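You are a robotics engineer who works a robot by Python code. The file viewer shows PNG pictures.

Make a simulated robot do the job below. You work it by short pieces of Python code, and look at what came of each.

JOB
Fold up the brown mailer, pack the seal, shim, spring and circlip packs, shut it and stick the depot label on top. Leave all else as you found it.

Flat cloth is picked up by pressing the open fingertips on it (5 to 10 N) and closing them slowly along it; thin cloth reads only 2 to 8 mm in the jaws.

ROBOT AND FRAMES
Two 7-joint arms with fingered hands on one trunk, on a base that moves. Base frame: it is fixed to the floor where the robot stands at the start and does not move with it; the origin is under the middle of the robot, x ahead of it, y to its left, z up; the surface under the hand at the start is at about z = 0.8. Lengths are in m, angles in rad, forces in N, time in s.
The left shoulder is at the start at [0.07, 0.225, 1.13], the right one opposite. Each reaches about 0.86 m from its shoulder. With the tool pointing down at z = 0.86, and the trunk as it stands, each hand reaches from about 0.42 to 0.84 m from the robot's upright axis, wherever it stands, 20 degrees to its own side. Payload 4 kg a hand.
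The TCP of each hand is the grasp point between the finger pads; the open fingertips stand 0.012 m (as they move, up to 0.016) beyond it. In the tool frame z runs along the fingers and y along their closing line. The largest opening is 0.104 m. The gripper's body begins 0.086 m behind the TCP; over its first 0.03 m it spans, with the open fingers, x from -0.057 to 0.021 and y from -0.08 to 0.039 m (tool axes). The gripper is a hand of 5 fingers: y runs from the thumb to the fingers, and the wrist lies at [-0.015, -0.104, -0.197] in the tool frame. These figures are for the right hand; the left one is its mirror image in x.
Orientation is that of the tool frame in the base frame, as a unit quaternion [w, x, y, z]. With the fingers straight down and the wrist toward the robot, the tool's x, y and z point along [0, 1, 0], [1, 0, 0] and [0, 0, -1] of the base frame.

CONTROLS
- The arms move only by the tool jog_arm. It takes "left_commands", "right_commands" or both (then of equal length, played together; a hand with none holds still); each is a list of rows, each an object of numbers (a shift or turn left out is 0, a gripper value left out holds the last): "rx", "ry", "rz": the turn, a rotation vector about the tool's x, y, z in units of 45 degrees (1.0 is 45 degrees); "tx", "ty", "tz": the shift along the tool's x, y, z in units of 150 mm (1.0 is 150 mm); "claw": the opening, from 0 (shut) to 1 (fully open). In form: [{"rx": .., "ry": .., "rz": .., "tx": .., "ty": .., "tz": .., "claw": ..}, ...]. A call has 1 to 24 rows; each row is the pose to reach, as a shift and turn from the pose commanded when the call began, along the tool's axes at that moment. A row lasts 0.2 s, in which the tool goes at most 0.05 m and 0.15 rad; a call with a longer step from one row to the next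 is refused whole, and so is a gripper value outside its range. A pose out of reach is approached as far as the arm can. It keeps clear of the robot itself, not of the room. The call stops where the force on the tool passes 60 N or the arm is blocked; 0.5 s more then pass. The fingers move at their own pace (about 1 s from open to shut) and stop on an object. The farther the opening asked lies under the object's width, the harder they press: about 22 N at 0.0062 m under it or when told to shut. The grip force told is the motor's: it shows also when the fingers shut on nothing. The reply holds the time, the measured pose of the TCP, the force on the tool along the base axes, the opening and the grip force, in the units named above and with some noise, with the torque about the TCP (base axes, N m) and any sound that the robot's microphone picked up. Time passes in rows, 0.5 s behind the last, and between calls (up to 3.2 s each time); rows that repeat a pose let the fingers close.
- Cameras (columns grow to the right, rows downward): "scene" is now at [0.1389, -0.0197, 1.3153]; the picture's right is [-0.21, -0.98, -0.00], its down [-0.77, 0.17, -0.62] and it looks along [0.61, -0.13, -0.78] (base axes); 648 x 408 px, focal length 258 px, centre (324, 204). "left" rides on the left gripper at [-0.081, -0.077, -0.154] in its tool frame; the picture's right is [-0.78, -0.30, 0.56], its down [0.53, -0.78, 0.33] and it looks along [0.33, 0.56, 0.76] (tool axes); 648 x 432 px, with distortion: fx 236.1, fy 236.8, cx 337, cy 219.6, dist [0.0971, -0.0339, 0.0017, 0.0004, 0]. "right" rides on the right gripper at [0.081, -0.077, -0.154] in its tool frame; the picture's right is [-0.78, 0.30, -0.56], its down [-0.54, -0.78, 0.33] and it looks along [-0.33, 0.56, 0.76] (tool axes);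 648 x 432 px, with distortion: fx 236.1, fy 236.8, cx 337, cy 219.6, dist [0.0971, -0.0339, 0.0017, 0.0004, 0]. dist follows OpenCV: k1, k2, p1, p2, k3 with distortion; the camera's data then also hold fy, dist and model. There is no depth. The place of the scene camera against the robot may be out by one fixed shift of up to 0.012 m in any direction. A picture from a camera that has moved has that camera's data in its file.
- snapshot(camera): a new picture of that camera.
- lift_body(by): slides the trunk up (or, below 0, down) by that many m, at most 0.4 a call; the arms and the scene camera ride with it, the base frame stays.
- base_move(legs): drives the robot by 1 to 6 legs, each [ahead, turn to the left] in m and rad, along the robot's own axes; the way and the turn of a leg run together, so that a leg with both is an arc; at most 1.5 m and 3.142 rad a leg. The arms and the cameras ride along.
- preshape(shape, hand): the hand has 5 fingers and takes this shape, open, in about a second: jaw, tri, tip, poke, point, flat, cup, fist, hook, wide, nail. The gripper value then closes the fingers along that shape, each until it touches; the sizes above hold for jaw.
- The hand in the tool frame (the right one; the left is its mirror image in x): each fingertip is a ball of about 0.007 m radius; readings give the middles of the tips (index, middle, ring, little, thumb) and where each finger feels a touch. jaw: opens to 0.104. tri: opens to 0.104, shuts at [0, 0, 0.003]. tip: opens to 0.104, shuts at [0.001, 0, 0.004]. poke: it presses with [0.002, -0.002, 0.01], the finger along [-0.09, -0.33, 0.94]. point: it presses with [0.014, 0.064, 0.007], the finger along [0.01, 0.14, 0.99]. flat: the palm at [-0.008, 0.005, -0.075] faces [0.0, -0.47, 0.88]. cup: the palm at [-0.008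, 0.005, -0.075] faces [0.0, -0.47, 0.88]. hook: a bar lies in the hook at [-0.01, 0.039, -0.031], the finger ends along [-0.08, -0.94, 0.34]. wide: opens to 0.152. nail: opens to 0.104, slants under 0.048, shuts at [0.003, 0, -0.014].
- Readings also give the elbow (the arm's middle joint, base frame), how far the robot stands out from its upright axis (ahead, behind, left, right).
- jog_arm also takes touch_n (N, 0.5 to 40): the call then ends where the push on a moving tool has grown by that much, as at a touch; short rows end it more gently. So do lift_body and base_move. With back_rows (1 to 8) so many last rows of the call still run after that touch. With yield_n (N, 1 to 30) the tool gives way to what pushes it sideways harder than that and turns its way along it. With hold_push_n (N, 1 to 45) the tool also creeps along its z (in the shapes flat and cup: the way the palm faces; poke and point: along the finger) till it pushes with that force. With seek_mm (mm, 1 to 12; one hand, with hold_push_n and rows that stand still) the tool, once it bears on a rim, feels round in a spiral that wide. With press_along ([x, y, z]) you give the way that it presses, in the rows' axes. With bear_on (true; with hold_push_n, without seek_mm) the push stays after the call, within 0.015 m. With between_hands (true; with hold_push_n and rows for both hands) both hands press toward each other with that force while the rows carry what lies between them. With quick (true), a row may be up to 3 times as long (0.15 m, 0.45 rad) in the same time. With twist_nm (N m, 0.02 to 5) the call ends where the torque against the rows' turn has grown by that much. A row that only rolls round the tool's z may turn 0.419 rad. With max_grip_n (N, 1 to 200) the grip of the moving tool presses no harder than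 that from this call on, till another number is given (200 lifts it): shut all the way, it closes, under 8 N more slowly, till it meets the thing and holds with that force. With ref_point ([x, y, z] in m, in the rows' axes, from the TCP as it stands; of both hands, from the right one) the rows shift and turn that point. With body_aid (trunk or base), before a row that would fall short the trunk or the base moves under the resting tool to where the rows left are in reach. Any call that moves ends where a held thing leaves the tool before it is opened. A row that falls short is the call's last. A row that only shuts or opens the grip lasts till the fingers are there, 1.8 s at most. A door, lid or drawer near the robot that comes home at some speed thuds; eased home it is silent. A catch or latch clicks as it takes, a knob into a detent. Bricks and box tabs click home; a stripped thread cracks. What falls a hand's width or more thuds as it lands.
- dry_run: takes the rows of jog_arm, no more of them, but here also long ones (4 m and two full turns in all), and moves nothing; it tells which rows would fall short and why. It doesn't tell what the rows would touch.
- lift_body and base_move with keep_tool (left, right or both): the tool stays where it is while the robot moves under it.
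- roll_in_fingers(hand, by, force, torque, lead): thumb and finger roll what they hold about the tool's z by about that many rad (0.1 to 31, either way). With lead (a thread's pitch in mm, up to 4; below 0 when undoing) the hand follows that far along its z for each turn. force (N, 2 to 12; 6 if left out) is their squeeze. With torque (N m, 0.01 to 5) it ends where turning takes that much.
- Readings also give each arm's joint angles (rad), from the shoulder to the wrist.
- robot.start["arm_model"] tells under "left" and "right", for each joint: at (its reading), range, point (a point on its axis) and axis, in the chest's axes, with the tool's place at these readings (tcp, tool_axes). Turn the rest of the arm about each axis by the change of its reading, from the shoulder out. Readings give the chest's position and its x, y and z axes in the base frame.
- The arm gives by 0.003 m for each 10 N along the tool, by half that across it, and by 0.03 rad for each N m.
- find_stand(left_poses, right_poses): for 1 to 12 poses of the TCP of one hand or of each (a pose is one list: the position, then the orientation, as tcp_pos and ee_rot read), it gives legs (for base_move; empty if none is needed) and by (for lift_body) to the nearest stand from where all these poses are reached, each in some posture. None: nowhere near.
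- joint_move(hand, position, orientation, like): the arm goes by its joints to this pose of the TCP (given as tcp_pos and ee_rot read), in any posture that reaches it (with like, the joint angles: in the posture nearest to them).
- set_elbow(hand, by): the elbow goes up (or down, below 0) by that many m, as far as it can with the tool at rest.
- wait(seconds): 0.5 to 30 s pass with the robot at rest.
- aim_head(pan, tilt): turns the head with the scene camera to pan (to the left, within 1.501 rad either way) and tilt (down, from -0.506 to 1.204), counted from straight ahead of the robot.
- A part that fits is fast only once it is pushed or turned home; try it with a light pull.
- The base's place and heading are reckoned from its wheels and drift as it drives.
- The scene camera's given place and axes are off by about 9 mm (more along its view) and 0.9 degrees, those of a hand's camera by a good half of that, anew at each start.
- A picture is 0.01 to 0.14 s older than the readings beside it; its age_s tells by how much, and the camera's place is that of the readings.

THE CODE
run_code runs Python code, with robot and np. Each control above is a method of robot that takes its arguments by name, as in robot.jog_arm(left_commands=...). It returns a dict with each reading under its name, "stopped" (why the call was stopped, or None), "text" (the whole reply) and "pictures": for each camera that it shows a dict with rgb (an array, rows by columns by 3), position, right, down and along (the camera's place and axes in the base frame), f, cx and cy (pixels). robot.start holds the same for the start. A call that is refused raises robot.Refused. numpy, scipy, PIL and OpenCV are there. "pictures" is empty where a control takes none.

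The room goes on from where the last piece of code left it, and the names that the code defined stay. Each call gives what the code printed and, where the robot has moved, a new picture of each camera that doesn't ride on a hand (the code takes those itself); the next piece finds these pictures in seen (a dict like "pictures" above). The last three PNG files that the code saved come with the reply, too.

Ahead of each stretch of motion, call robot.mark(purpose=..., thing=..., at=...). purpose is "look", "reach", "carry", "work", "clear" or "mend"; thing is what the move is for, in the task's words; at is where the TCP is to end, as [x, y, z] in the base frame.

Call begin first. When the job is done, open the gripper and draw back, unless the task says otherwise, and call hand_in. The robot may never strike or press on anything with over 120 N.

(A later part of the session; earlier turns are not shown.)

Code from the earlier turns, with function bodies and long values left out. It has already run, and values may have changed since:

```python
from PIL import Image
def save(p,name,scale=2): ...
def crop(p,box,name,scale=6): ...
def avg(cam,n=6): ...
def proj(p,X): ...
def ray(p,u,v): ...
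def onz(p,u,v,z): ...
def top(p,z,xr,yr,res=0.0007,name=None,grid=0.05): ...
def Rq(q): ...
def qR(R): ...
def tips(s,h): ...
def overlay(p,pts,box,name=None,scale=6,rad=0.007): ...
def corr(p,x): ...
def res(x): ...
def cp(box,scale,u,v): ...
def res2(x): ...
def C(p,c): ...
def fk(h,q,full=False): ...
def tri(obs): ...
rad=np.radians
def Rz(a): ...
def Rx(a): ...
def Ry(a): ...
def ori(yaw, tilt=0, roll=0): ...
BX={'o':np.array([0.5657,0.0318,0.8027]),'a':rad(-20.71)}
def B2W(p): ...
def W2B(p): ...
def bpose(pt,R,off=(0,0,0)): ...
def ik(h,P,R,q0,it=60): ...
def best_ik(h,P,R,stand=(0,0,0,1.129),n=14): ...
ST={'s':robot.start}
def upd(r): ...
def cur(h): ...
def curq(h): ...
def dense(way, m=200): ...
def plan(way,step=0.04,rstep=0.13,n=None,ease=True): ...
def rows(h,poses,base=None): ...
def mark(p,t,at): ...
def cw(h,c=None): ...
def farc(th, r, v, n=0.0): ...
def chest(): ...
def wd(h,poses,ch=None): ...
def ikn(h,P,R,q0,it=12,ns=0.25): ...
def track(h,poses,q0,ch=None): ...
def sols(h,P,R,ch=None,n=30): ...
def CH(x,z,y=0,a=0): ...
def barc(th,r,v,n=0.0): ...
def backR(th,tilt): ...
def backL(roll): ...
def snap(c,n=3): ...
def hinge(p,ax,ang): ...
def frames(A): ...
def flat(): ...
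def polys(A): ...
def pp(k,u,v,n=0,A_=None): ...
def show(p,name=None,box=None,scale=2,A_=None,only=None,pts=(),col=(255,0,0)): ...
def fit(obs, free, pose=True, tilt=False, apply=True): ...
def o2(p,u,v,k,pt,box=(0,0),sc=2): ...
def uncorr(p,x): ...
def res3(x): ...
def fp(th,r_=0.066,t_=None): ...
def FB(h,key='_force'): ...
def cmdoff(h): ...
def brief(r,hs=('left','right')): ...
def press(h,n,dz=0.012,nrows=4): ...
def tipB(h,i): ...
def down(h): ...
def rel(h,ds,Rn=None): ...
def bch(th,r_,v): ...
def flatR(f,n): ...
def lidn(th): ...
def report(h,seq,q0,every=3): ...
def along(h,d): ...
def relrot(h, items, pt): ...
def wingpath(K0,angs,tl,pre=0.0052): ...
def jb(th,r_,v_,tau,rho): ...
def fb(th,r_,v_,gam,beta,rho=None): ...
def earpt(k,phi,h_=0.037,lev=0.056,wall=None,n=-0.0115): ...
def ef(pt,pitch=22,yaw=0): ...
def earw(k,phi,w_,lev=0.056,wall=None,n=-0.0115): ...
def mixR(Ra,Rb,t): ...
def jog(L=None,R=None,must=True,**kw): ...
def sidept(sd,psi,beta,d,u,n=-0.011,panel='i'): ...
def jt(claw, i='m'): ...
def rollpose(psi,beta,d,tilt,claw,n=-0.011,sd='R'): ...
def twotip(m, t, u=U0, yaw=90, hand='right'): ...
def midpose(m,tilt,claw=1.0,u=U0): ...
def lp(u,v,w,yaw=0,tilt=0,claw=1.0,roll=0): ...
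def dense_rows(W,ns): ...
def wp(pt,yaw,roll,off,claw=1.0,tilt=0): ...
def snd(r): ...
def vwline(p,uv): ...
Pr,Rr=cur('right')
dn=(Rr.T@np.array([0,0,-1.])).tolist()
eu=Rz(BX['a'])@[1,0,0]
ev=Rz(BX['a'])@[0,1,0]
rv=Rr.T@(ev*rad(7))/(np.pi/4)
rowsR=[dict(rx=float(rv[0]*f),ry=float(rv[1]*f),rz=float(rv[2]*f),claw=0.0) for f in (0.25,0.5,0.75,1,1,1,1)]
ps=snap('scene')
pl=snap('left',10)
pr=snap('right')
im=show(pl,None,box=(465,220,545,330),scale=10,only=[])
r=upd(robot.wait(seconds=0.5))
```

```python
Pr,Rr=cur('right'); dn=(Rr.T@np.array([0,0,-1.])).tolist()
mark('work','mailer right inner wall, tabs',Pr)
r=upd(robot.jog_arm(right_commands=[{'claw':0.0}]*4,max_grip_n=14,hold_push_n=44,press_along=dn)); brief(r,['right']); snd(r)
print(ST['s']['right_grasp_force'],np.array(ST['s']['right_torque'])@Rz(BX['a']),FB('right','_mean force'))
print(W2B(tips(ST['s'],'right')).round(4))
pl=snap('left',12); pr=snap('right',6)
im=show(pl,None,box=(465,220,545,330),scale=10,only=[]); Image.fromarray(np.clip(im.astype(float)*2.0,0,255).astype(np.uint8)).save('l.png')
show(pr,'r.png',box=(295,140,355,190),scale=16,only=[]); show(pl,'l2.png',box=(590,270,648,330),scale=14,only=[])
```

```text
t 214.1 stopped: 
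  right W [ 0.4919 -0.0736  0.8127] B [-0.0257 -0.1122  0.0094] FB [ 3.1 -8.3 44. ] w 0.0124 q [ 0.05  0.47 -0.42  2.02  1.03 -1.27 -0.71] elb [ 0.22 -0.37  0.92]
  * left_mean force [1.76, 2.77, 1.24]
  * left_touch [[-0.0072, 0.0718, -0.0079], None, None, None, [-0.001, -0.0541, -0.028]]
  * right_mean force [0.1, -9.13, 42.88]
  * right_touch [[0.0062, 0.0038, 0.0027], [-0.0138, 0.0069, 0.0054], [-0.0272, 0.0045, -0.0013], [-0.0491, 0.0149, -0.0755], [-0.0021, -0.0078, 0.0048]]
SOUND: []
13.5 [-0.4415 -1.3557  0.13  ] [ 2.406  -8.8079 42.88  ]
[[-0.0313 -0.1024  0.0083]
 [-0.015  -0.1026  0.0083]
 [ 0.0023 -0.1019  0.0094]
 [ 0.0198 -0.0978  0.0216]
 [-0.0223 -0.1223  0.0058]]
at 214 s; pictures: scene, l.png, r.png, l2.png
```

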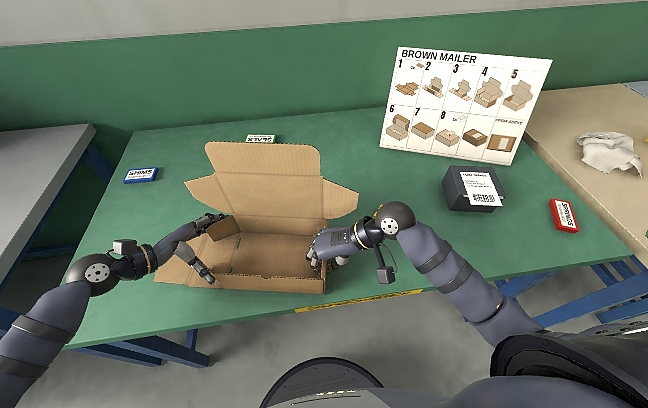

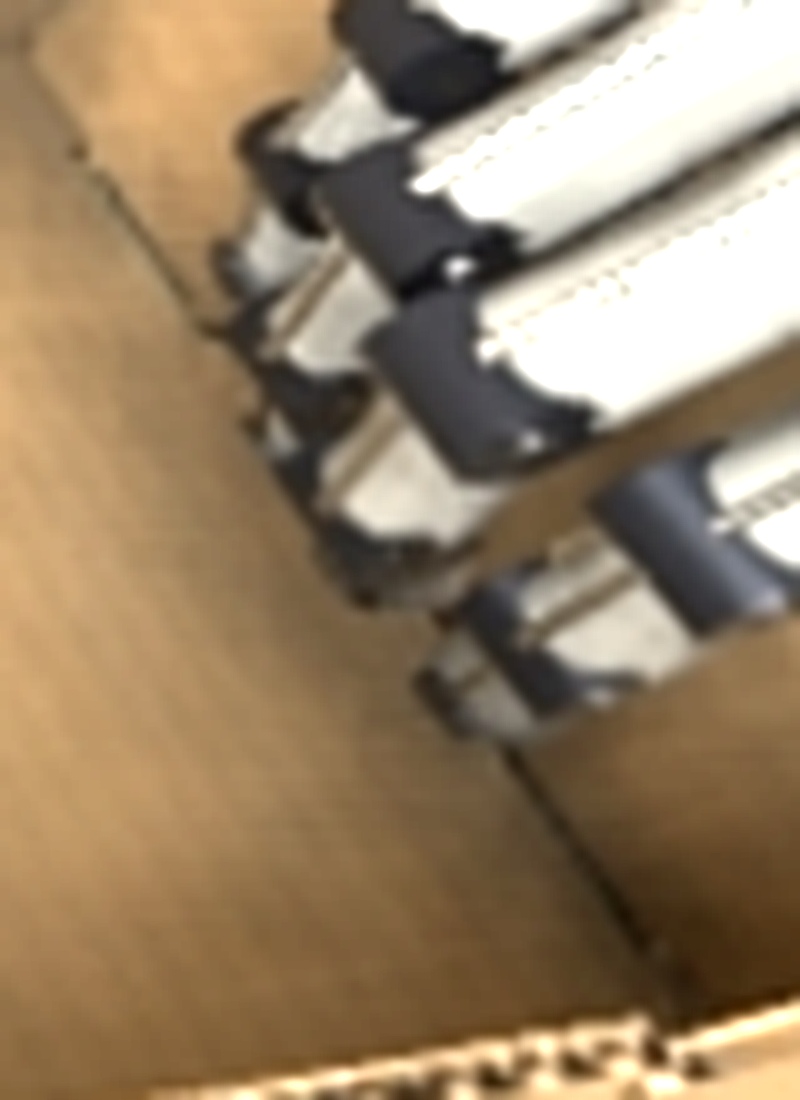

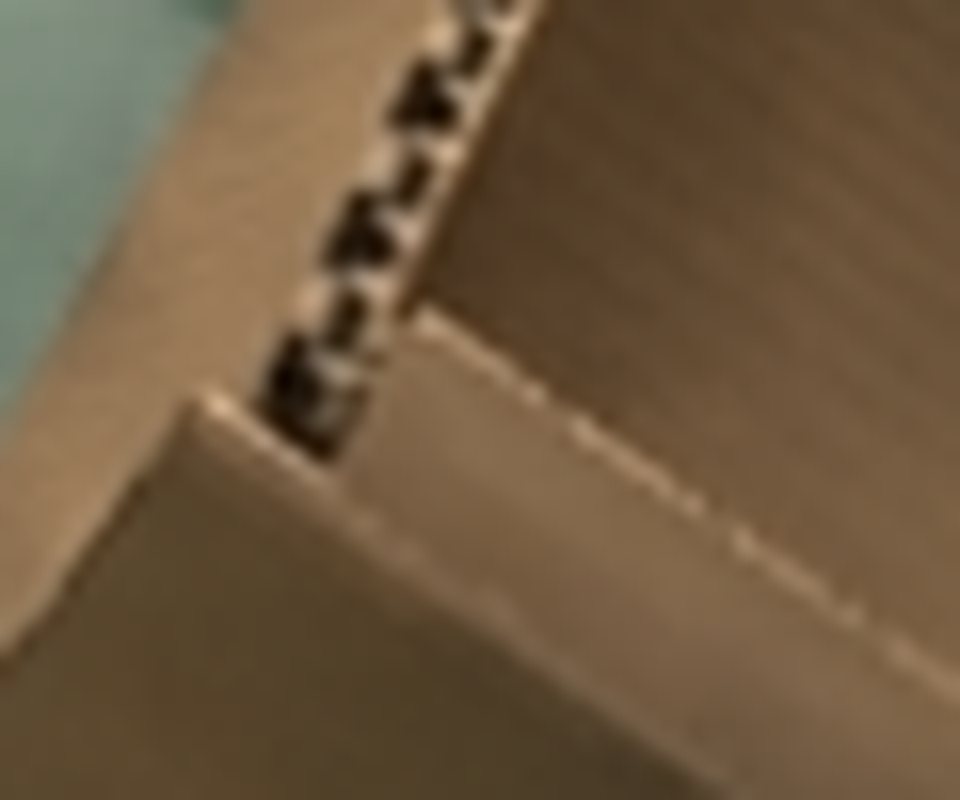

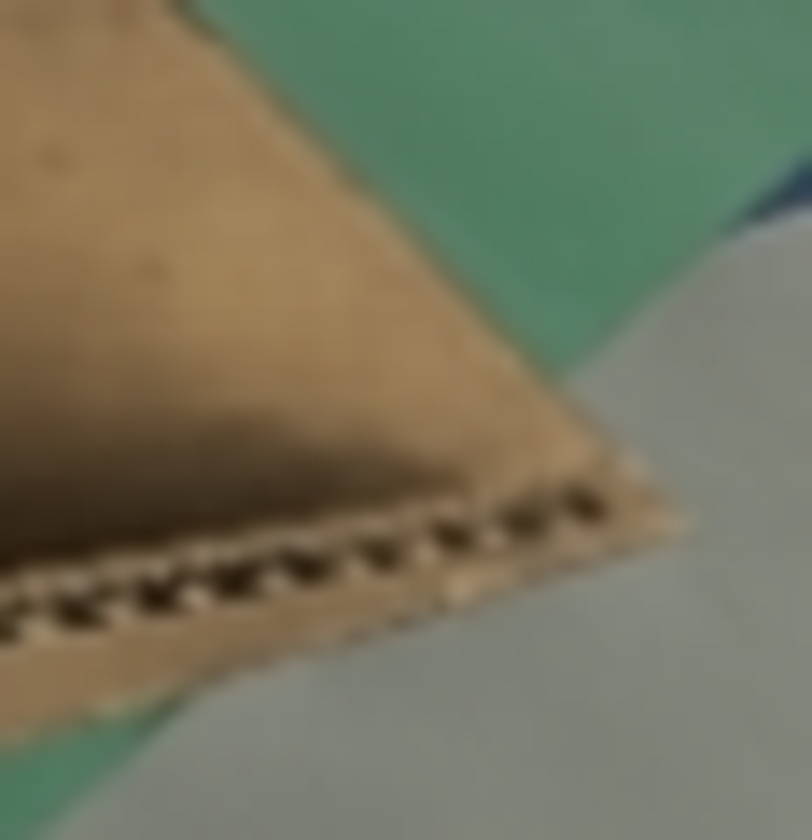

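```python
Pr,Rr=cur('right'); off=cmdoff('right'); print(off@Rz(BX['a']))
w7=(*bpose((-0.022,-0.1125,0.026),ori(89.5,7,2)),0.22)
s=dense_rows([(Pr+off,Rr,0.22),w7],[5])+[w7]
mark('work','mailer right inner wall, check the hold',w7[0])
r=jog(R=s,must=False); snd(r)
print(W2B(tips(ST['s'],'right')).round(4),ST['s']['right_touch'] if 'right_touch' in r else 'no touch')
ps=snap('scene'); pl=snap('left',12); pr=snap('right',6)
im=show(pl,None,box=(465,220,545,330),scale=10,only=[]); Image.fromarray(np.clip(im.astype(float)*2.0,0,255).astype(np.uint8)).save('l.png')
show(pr,'r.png',box=(220,110,420,290),scale=5,only=[]); show(pl,'l2.png',box=(440,160,648,350),scale=5,only=[])
```

```text
[-0.005  -0.0005 -0.0236]
t 215.8 stopped: 
  right W [ 0.4982 -0.0744  0.8295] B [-0.0194 -0.1114  0.0262] FB [-0.9 -1.7 -2.4] w 0.0221 q [ 0.12  0.47 -0.44  2.04  1.04 -1.36 -0.62] elb [ 0.25 -0.37  0.93]
  * left_touch [[-0.0067, 0.0648, -0.0255], None, None, None, [-0.0017, -0.0518, -0.0306]]
  * right_touch [[0.0054, 0.008, 0.0019], None, None, None, [-0.0045, -0.0109, 0.0023]]
SOUND: []
[[-0.0257 -0.0968  0.0252]
 [-0.0082 -0.0954  0.0246]
 [ 0.0084 -0.0963  0.0253]
 [ 0.0258 -0.0924  0.0363]
 [-0.0154 -0.13    0.0216]] [[0.0054, 0.008, 0.0019], None, None, None, [-0.0045, -0.0109, 0.0023]]
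at 216 s; pictures: scene, l.png, r.png, l2.png
```

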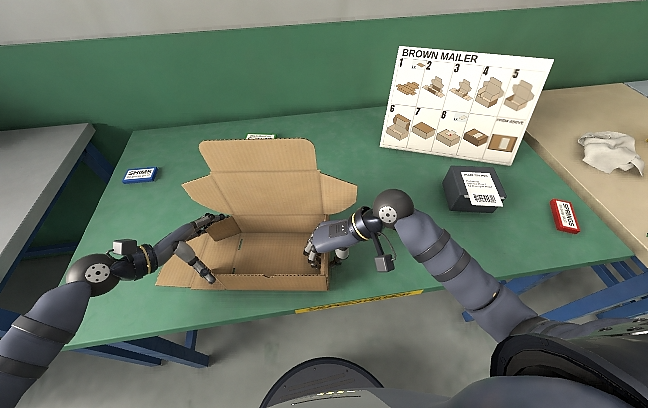

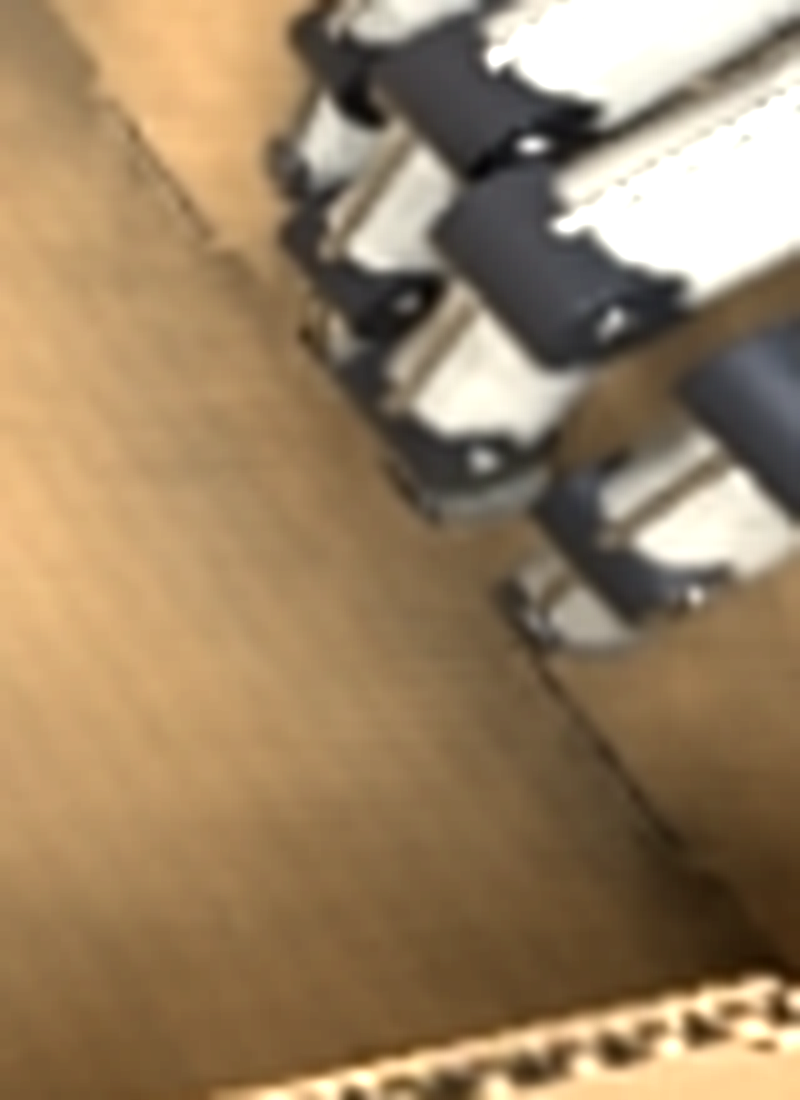

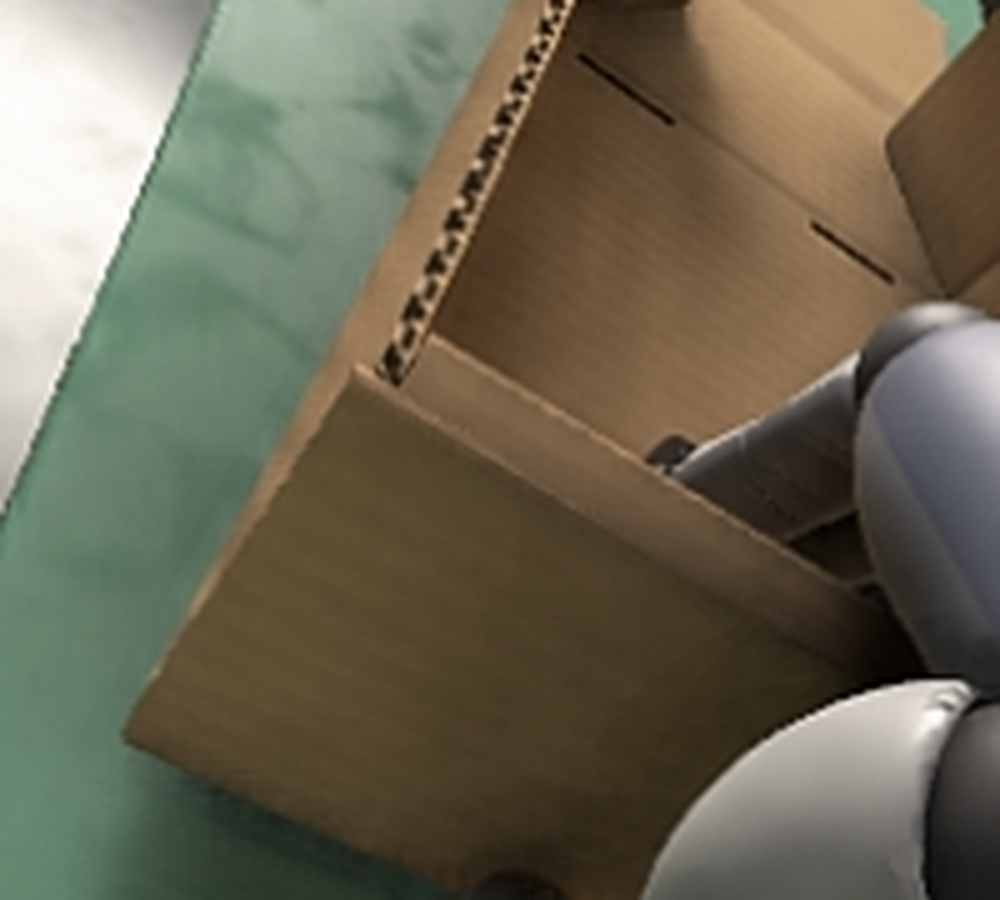

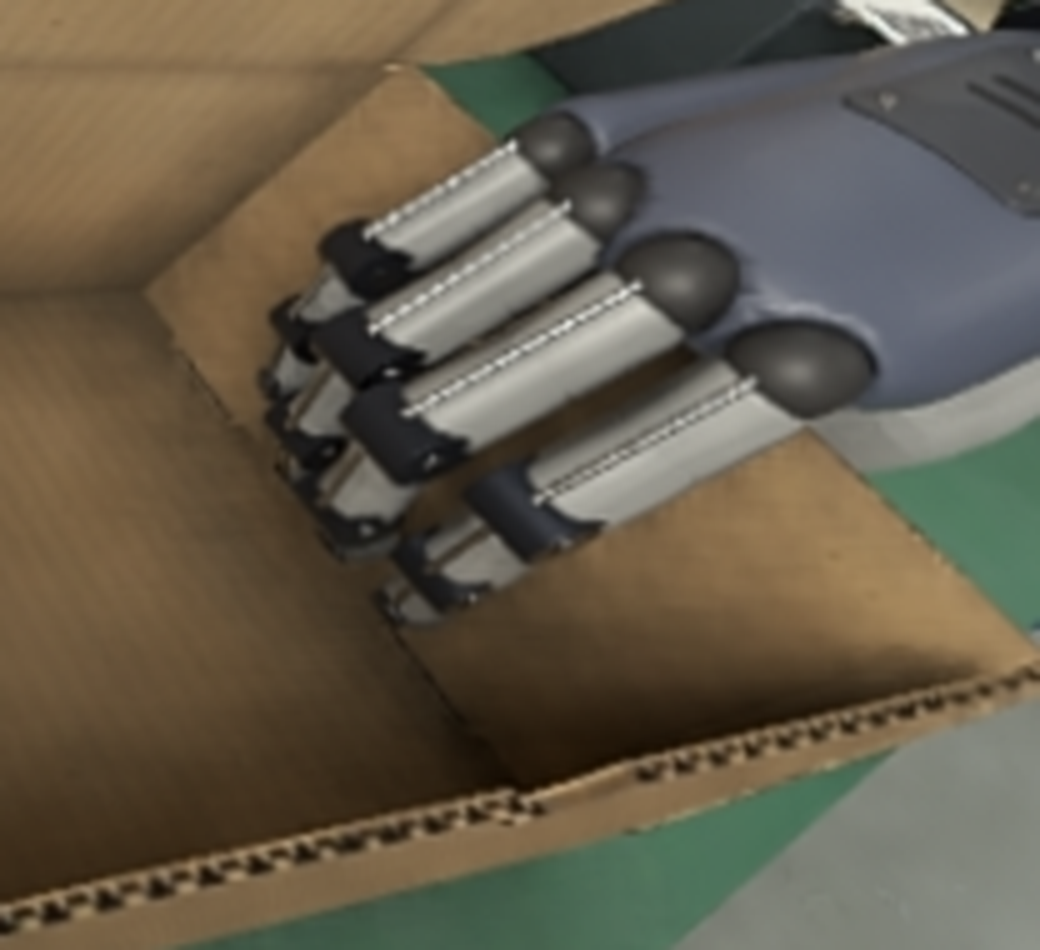

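```python
Pr,Rr=cur('right')
w8=(*bpose((-0.022,-0.1135,0.0255),ori(89.5,7,15)),0.0)
s=dense_rows([(Pr,Rr,0.0),w8],[3])+[w8]
mark('work','mailer right inner wall, top down',w8[0])
r=jog(R=s,must=False,max_grip_n=7); snd(r)
Pr,Rr=cur('right'); dn=(Rr.T@np.array([0,0,-1.])).tolist()
r=upd(robot.jog_arm(right_commands=[{'claw':0.0}]*7,hold_push_n=45,press_along=dn)); brief(r,['right']); snd(r)
print(ST['s']['right_grasp_force'],np.array(ST['s']['right_torque'])@Rz(BX['a']),FB('right'))
print(W2B(tips(ST['s'],'right')).round(4))
Pr,Rr=cur('right'); print([None if t is None else W2B(Pr+Rr@np.array(t)).round(4) for t in ST['s']['right_touch']])
ps=snap('scene'); pl=snap('left',12); pr=snap('right',6)
im=show(pl,None,box=(465,220,545,330),scale=10,only=[]); Image.fromarray(np.clip(im.astype(float)*2.0,0,255).astype(np.uint8)).save('l.png')
show(pr,'r.png',box=(220,110,420,290),scale=5,only=[]); show(pl,'l2.png',box=(440,160,648,350),scale=5,only=[])
```

```text
t 217.1 stopped: 
  right W [ 0.4941 -0.0769  0.8303] B [-0.0228 -0.1148  0.027 ] FB [-0.1 -2.1  0.5] w 0.015 q [ 0.16  0.46 -0.41  1.94  1.18 -1.42 -0.61] elb [ 0.26 -0.36  0.93]
  * left_touch [[-0.0074, 0.0637, -0.0262], None, None, None, [-0.0005, -0.0534, -0.0299]]
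  * right_touch [None, [-0.0114, 0.005, 0.0023], None, None, [-0.0005, -0.0083, 0.0027]]
SOUND: []
t 218.8 stopped: 
  right W [ 0.4997 -0.0763  0.818 ] B [-0.0175 -0.1128  0.0147] FB [ 0.4 -3.6 41.3] w 0.0131 q [ 0.14  0.46 -0.42  1.93  1.14 -1.36 -0.68] elb [ 0.25 -0.36  0.93]
  * left_mean force [1.49, 1.2, 0.21]
  * left_touch [[-0.007, 0.0654, -0.0264], None, None, None, [0.0002, -0.0486, -0.0338]]
  * right_mean force [-1.71, -3.86, 23.7]
  * right_touch [None, [-0.0105, 0.0023, 0.0017], None, None, [0.0028, -0.0088, 0.0031]]
SOUND: []
7.1 [-0.4121 -2.0612  0.24  ] [ 0.4268 -3.6094 41.3   ]
[[-0.0235 -0.1028  0.0152]
 [-0.0067 -0.1049  0.0108]
 [ 0.0102 -0.1009  0.0121]
 [ 0.0283 -0.1037  0.0187]
 [-0.0216 -0.1258  0.0109]]
[None, array([-0.0074, -0.1103,  0.0114]), None, None, array([-0.0211, -0.1211,  0.011 ])]
at 219 s; pictures: scene, l.png, r.png, l2.png
```

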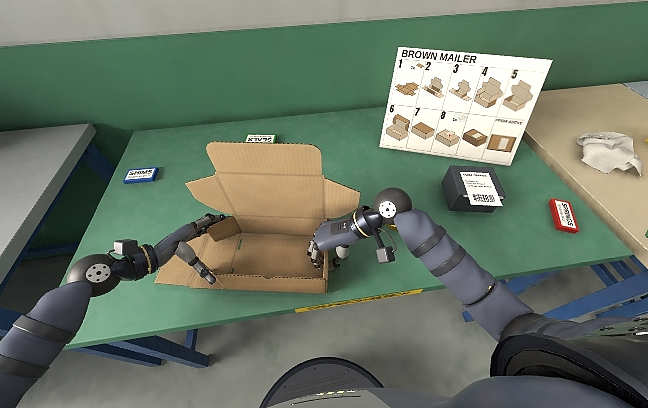

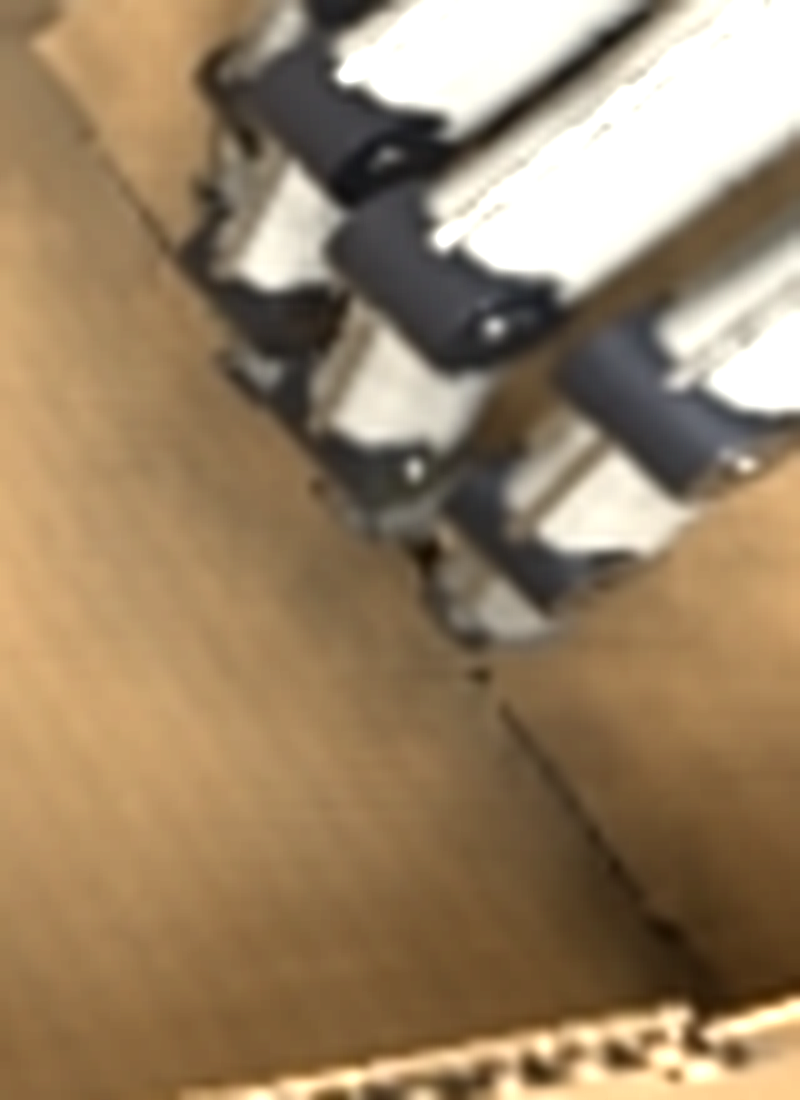

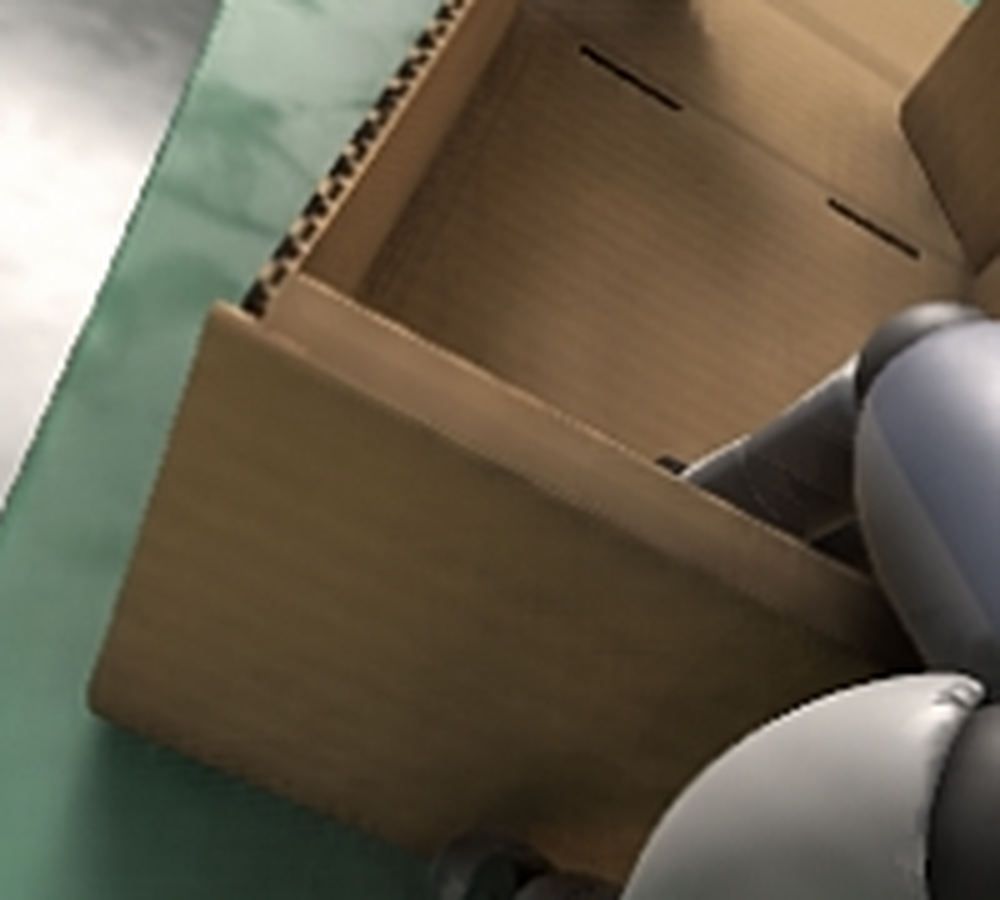

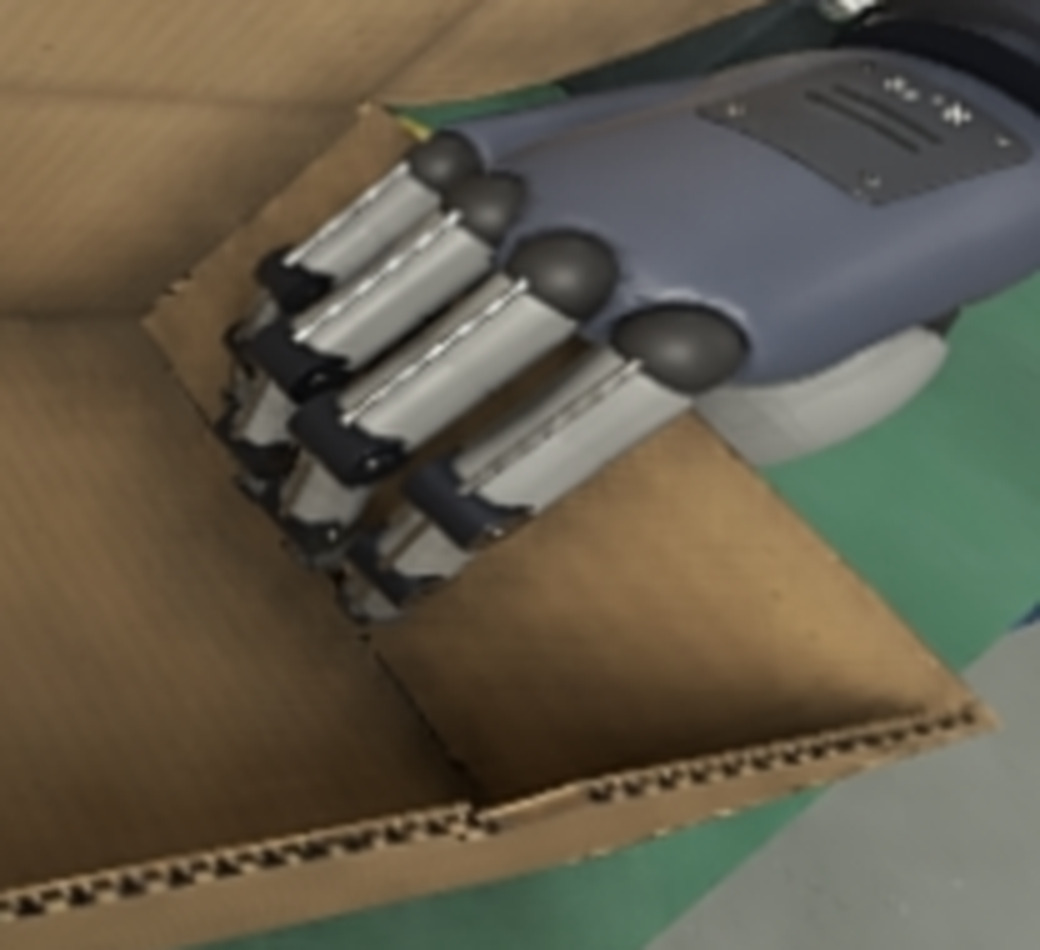

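```python
Pr,Rr=cur('right'); dn=(Rr.T@np.array([0,0,-1.])).tolist()
mark('work','mailer right inner wall, tabs',Pr)
r=upd(robot.jog_arm(right_commands=[{'claw':0.0}]*5,max_grip_n=22,hold_push_n=45,press_along=dn)); brief(r,['right']); snd(r)
print(ST['s']['right_grasp_force'],np.array(ST['s']['right_torque'])@Rz(BX['a']),FB('right','_mean force'))
print(W2B(tips(ST['s'],'right')).round(4))
pl=snap('left',12); pr=snap('right',6)
im=show(pl,None,box=(465,220,545,330),scale=10,only=[]); Image.fromarray(np.clip(im.astype(float)*2.0,0,255).astype(np.uint8)).save('l.png')
show(pr,'r.png',box=(250,145,310,195),scale=16,only=[]); show(pl,'l2.png',box=(480,165,540,225),scale=14,only=[])
```

```text
t 220.0 stopped: 
  right W [ 0.5003 -0.0768  0.8175] B [-0.0168 -0.1132  0.0142] FB [ 1.4 -5.9 43.4] w 0.0086 q [ 0.14  0.46 -0.42  1.93  1.13 -1.36 -0.68] elb [ 0.25 -0.36  0.93]
  * left_mean force [1.53, 0.76, 0.98]
  * left_touch [[-0.0087, 0.0649, -0.0261], None, None, None, [-0.0001, -0.0484, -0.0347]]
  * right_mean force [-1.7, -5.06, 44.31]
  * right_touch [[0.0062, 0.002, 0.0005], [-0.0119, 0.0008, 0.0017], None, None, [0.0031, -0.0088, 0.0025]]
SOUND: []
22.2 [-0.4457 -2.0907  0.4   ] [-0.3649 -5.3255 44.31  ]
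[[-0.0229 -0.1071  0.0144]
 [-0.0067 -0.1068  0.0103]
 [ 0.0116 -0.104   0.0131]
 [ 0.0298 -0.1044  0.0201]
 [-0.0197 -0.125   0.0112]]
at 220 s; pictures: scene, l.png, r.png, l2.png
```

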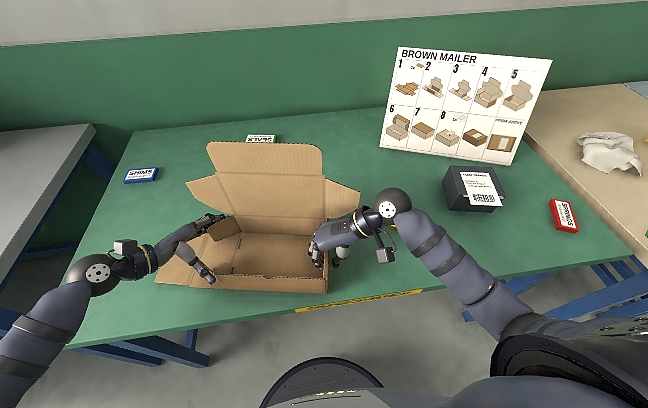

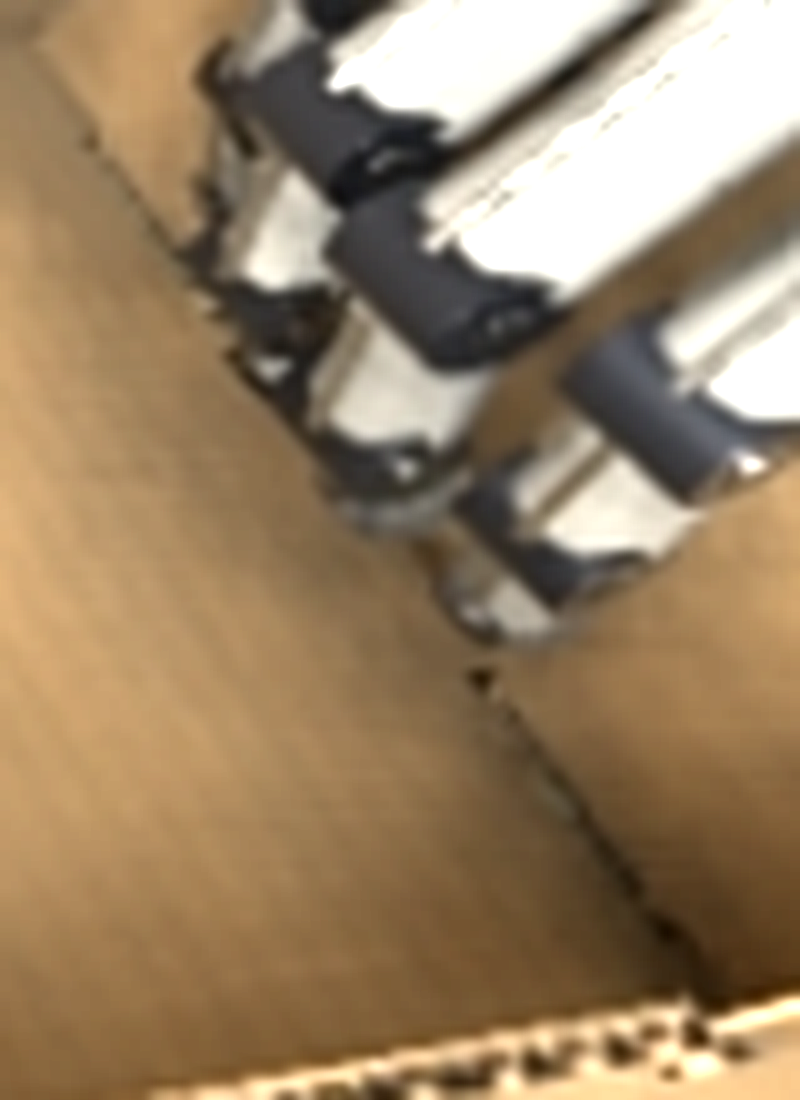

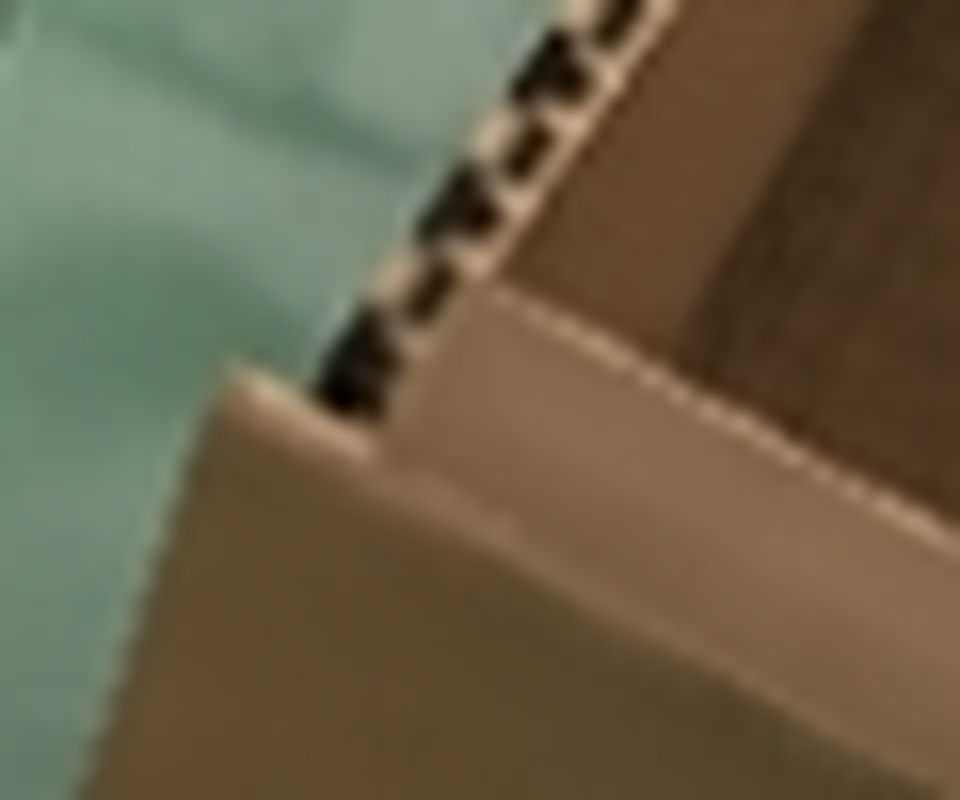

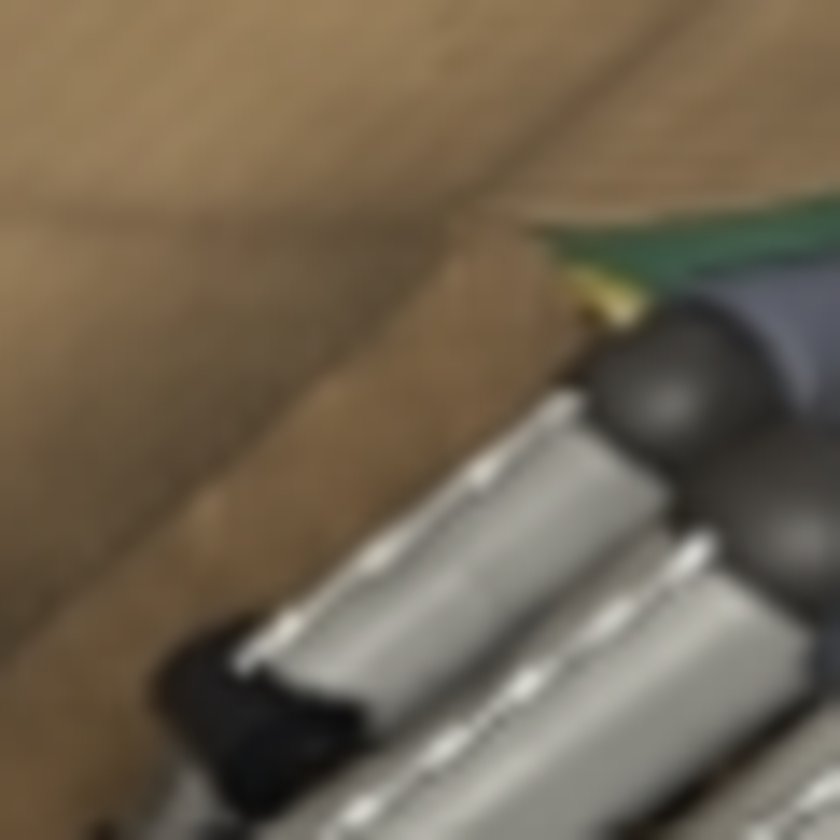

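```python
Pr,Rr=cur('right'); dn=Rr.T@np.array([0,0,-1.])
mark('work','mailer right inner wall, top down',Pr-[0,0,0.002])
rowsR=[dict(tx=float(dn[0]*d/0.15),ty=float(dn[1]*d/0.15),tz=float(dn[2]*d/0.15),claw=0.0) for d in (0,0.002,0.004,0.0058,0.0058,0.0058)]
r=upd(robot.jog_arm(right_commands=rowsR,max_grip_n=9)); brief(r,['right']); snd(r)
print(ST['s']['right_grasp_force'],np.array(ST['s']['right_torque'])@Rz(BX['a']))
print(W2B(tips(ST['s'],'right')).round(4))
pl=snap('left',12); pr=snap('right',6)
im=show(pl,None,box=(465,220,545,330),scale=10,only=[]); Image.fromarray(np.clip(im.astype(float)*2.0,0,255).astype(np.uint8)).save('l.png')
show(pr,'r.png',box=(250,145,310,195),scale=16,only=[])
```

```text
t 221.7 stopped: 
  right W [ 0.502  -0.0767  0.817 ] B [-0.0152 -0.1126  0.0137] FB [ 1.1 -5.8 51.5] w 0.0099 q [ 0.14  0.46 -0.43  1.93  1.13 -1.34 -0.68] elb [ 0.25 -0.37  0.93]
  * left_mean force [1.55, 0.64, 0.76]
  * left_touch [[-0.0081, 0.0654, -0.0263], None, None, None, [-0.0004, -0.0488, -0.0357]]
  * right_mean force [0.11, -5.65, 51.95]
  * right_touch [[0.0066, 0.0007, 0.0027], [-0.011, 0.0009, 0.001], None, None, [0.0033, -0.009, 0.0032]]
SOUND: []
8.9 [-0.5011 -2.3533  0.31  ]
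[[-0.0218 -0.1055  0.0128]
 [-0.0047 -0.1049  0.0116]
 [ 0.0133 -0.1019  0.0118]
 [ 0.0316 -0.1057  0.0201]
 [-0.019  -0.1262  0.0097]]
at 222 s; pictures: scene, l.png, r.png
```

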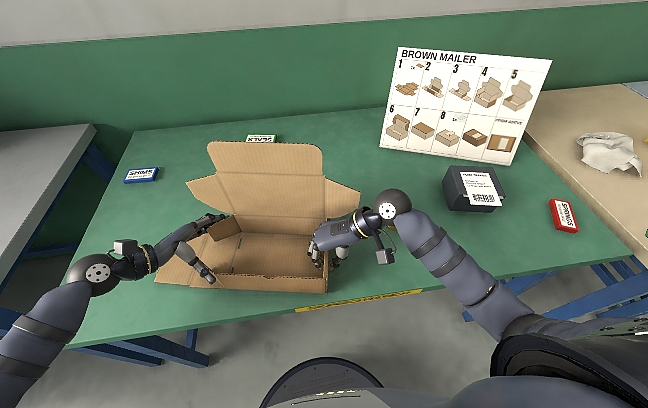

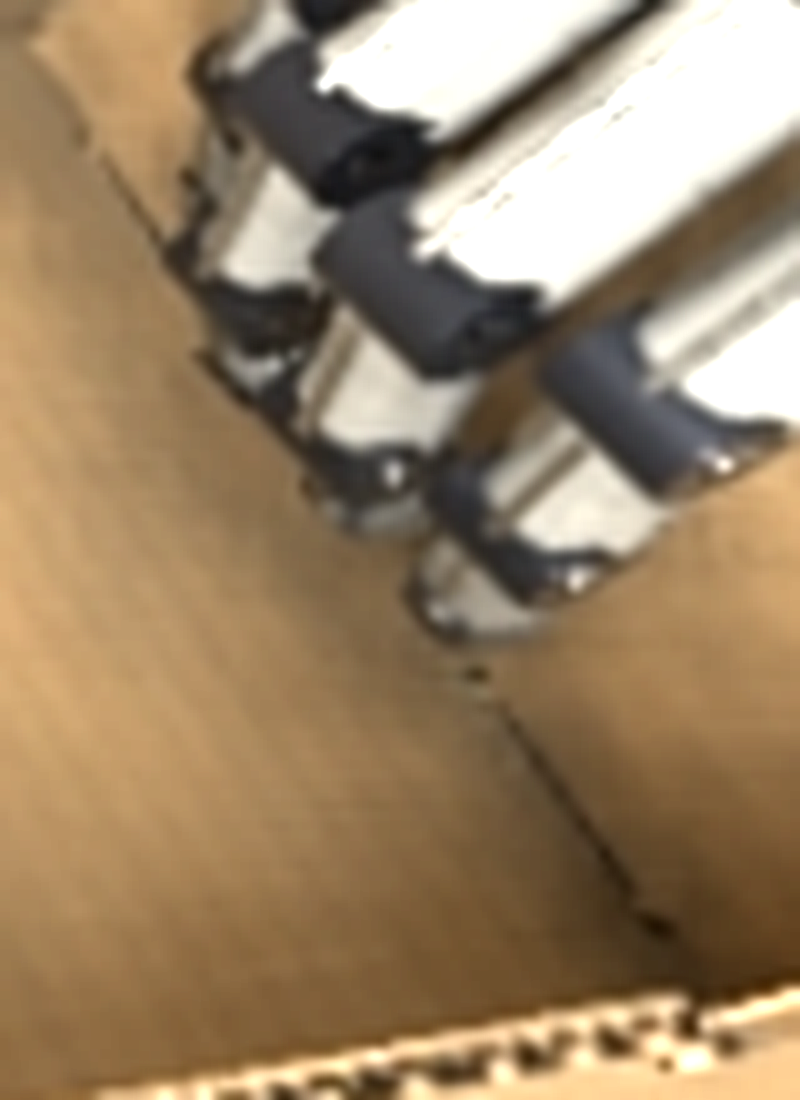

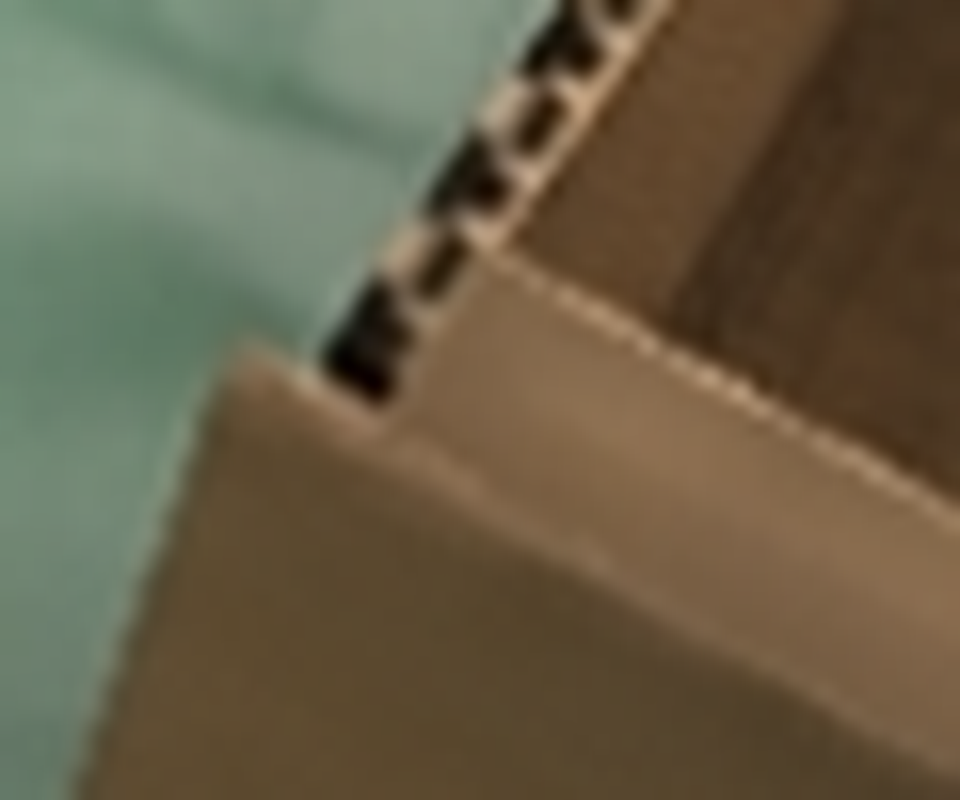

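```python
Pr,Rr=cur('right'); Rb=Rz(BX['a']).T@Rr; Pb=W2B(Pr); print(Rb.round(3),Pb)
for nm,t in dict(finger=(-0.049,0.0149,-0.0755),finger0=(-0.0488,0.0152,-0.0678),palm=(-0.008,0.005,-0.075)).items(): print(nm,(Pb+Rb@np.array(t)).round(4))
n=Rb@np.array([0,-0.47,0.88]); p0=Pb+Rb@np.array([-0.008,0.005,-0.075]); print(n)
for u in (0,0.02,0.04,0.05):
    print(u,[round(p0[2]-(n[0]*(u-p0[0])+n[1]*(v-p0[1]))/n[2],4) for v in (-0.111,-0.116,-0.121)], (Rb.T@(np.array([u,-0.111,0.083])-Pb)).round(4))
ps=snap('scene',8)
show(ps,'s.png',box=(300,205,380,290),scale=12,only=[]); show(pl,'l.png',box=(490,160,620,260),scale=9,only=[]); show(pr,'r.png',box=(330,150,520,330),scale=5,only=[])
print(FB('right'),np.array(ST['s']['right_torque'])@Rz(BX['a']))
```

```text
[[-0.986  0.022 -0.164]
 [-0.001  0.99   0.14 ]
 [ 0.165  0.138 -0.977]] [-0.0152 -0.1126  0.0137]
finger [ 0.0458 -0.1084  0.0814]
finger0 [ 0.0444 -0.107   0.074 ]
palm [ 0.0051 -0.1182  0.0863]
[-0.1543 -0.342  -0.9244]
0 [np.float64(0.0845), np.float64(0.0863), np.float64(0.0882)] [-0.0035  0.0115 -0.0699]
0.02 [np.float64(0.0812), np.float64(0.083), np.float64(0.0849)] [-0.0233  0.012  -0.0732]
0.04 [np.float64(0.0778), np.float64(0.0797), np.float64(0.0815)] [-0.043   0.0124 -0.0765]
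0.05 [np.float64(0.0762), np.float64(0.078), np.float64(0.0799)] [-0.0529  0.0127 -0.0781]
[ 1.1053 -5.8093 51.5   ] [-0.5011 -2.3533  0.31  ]
at 222 s; pictures: s.png, l.png, r.png
```

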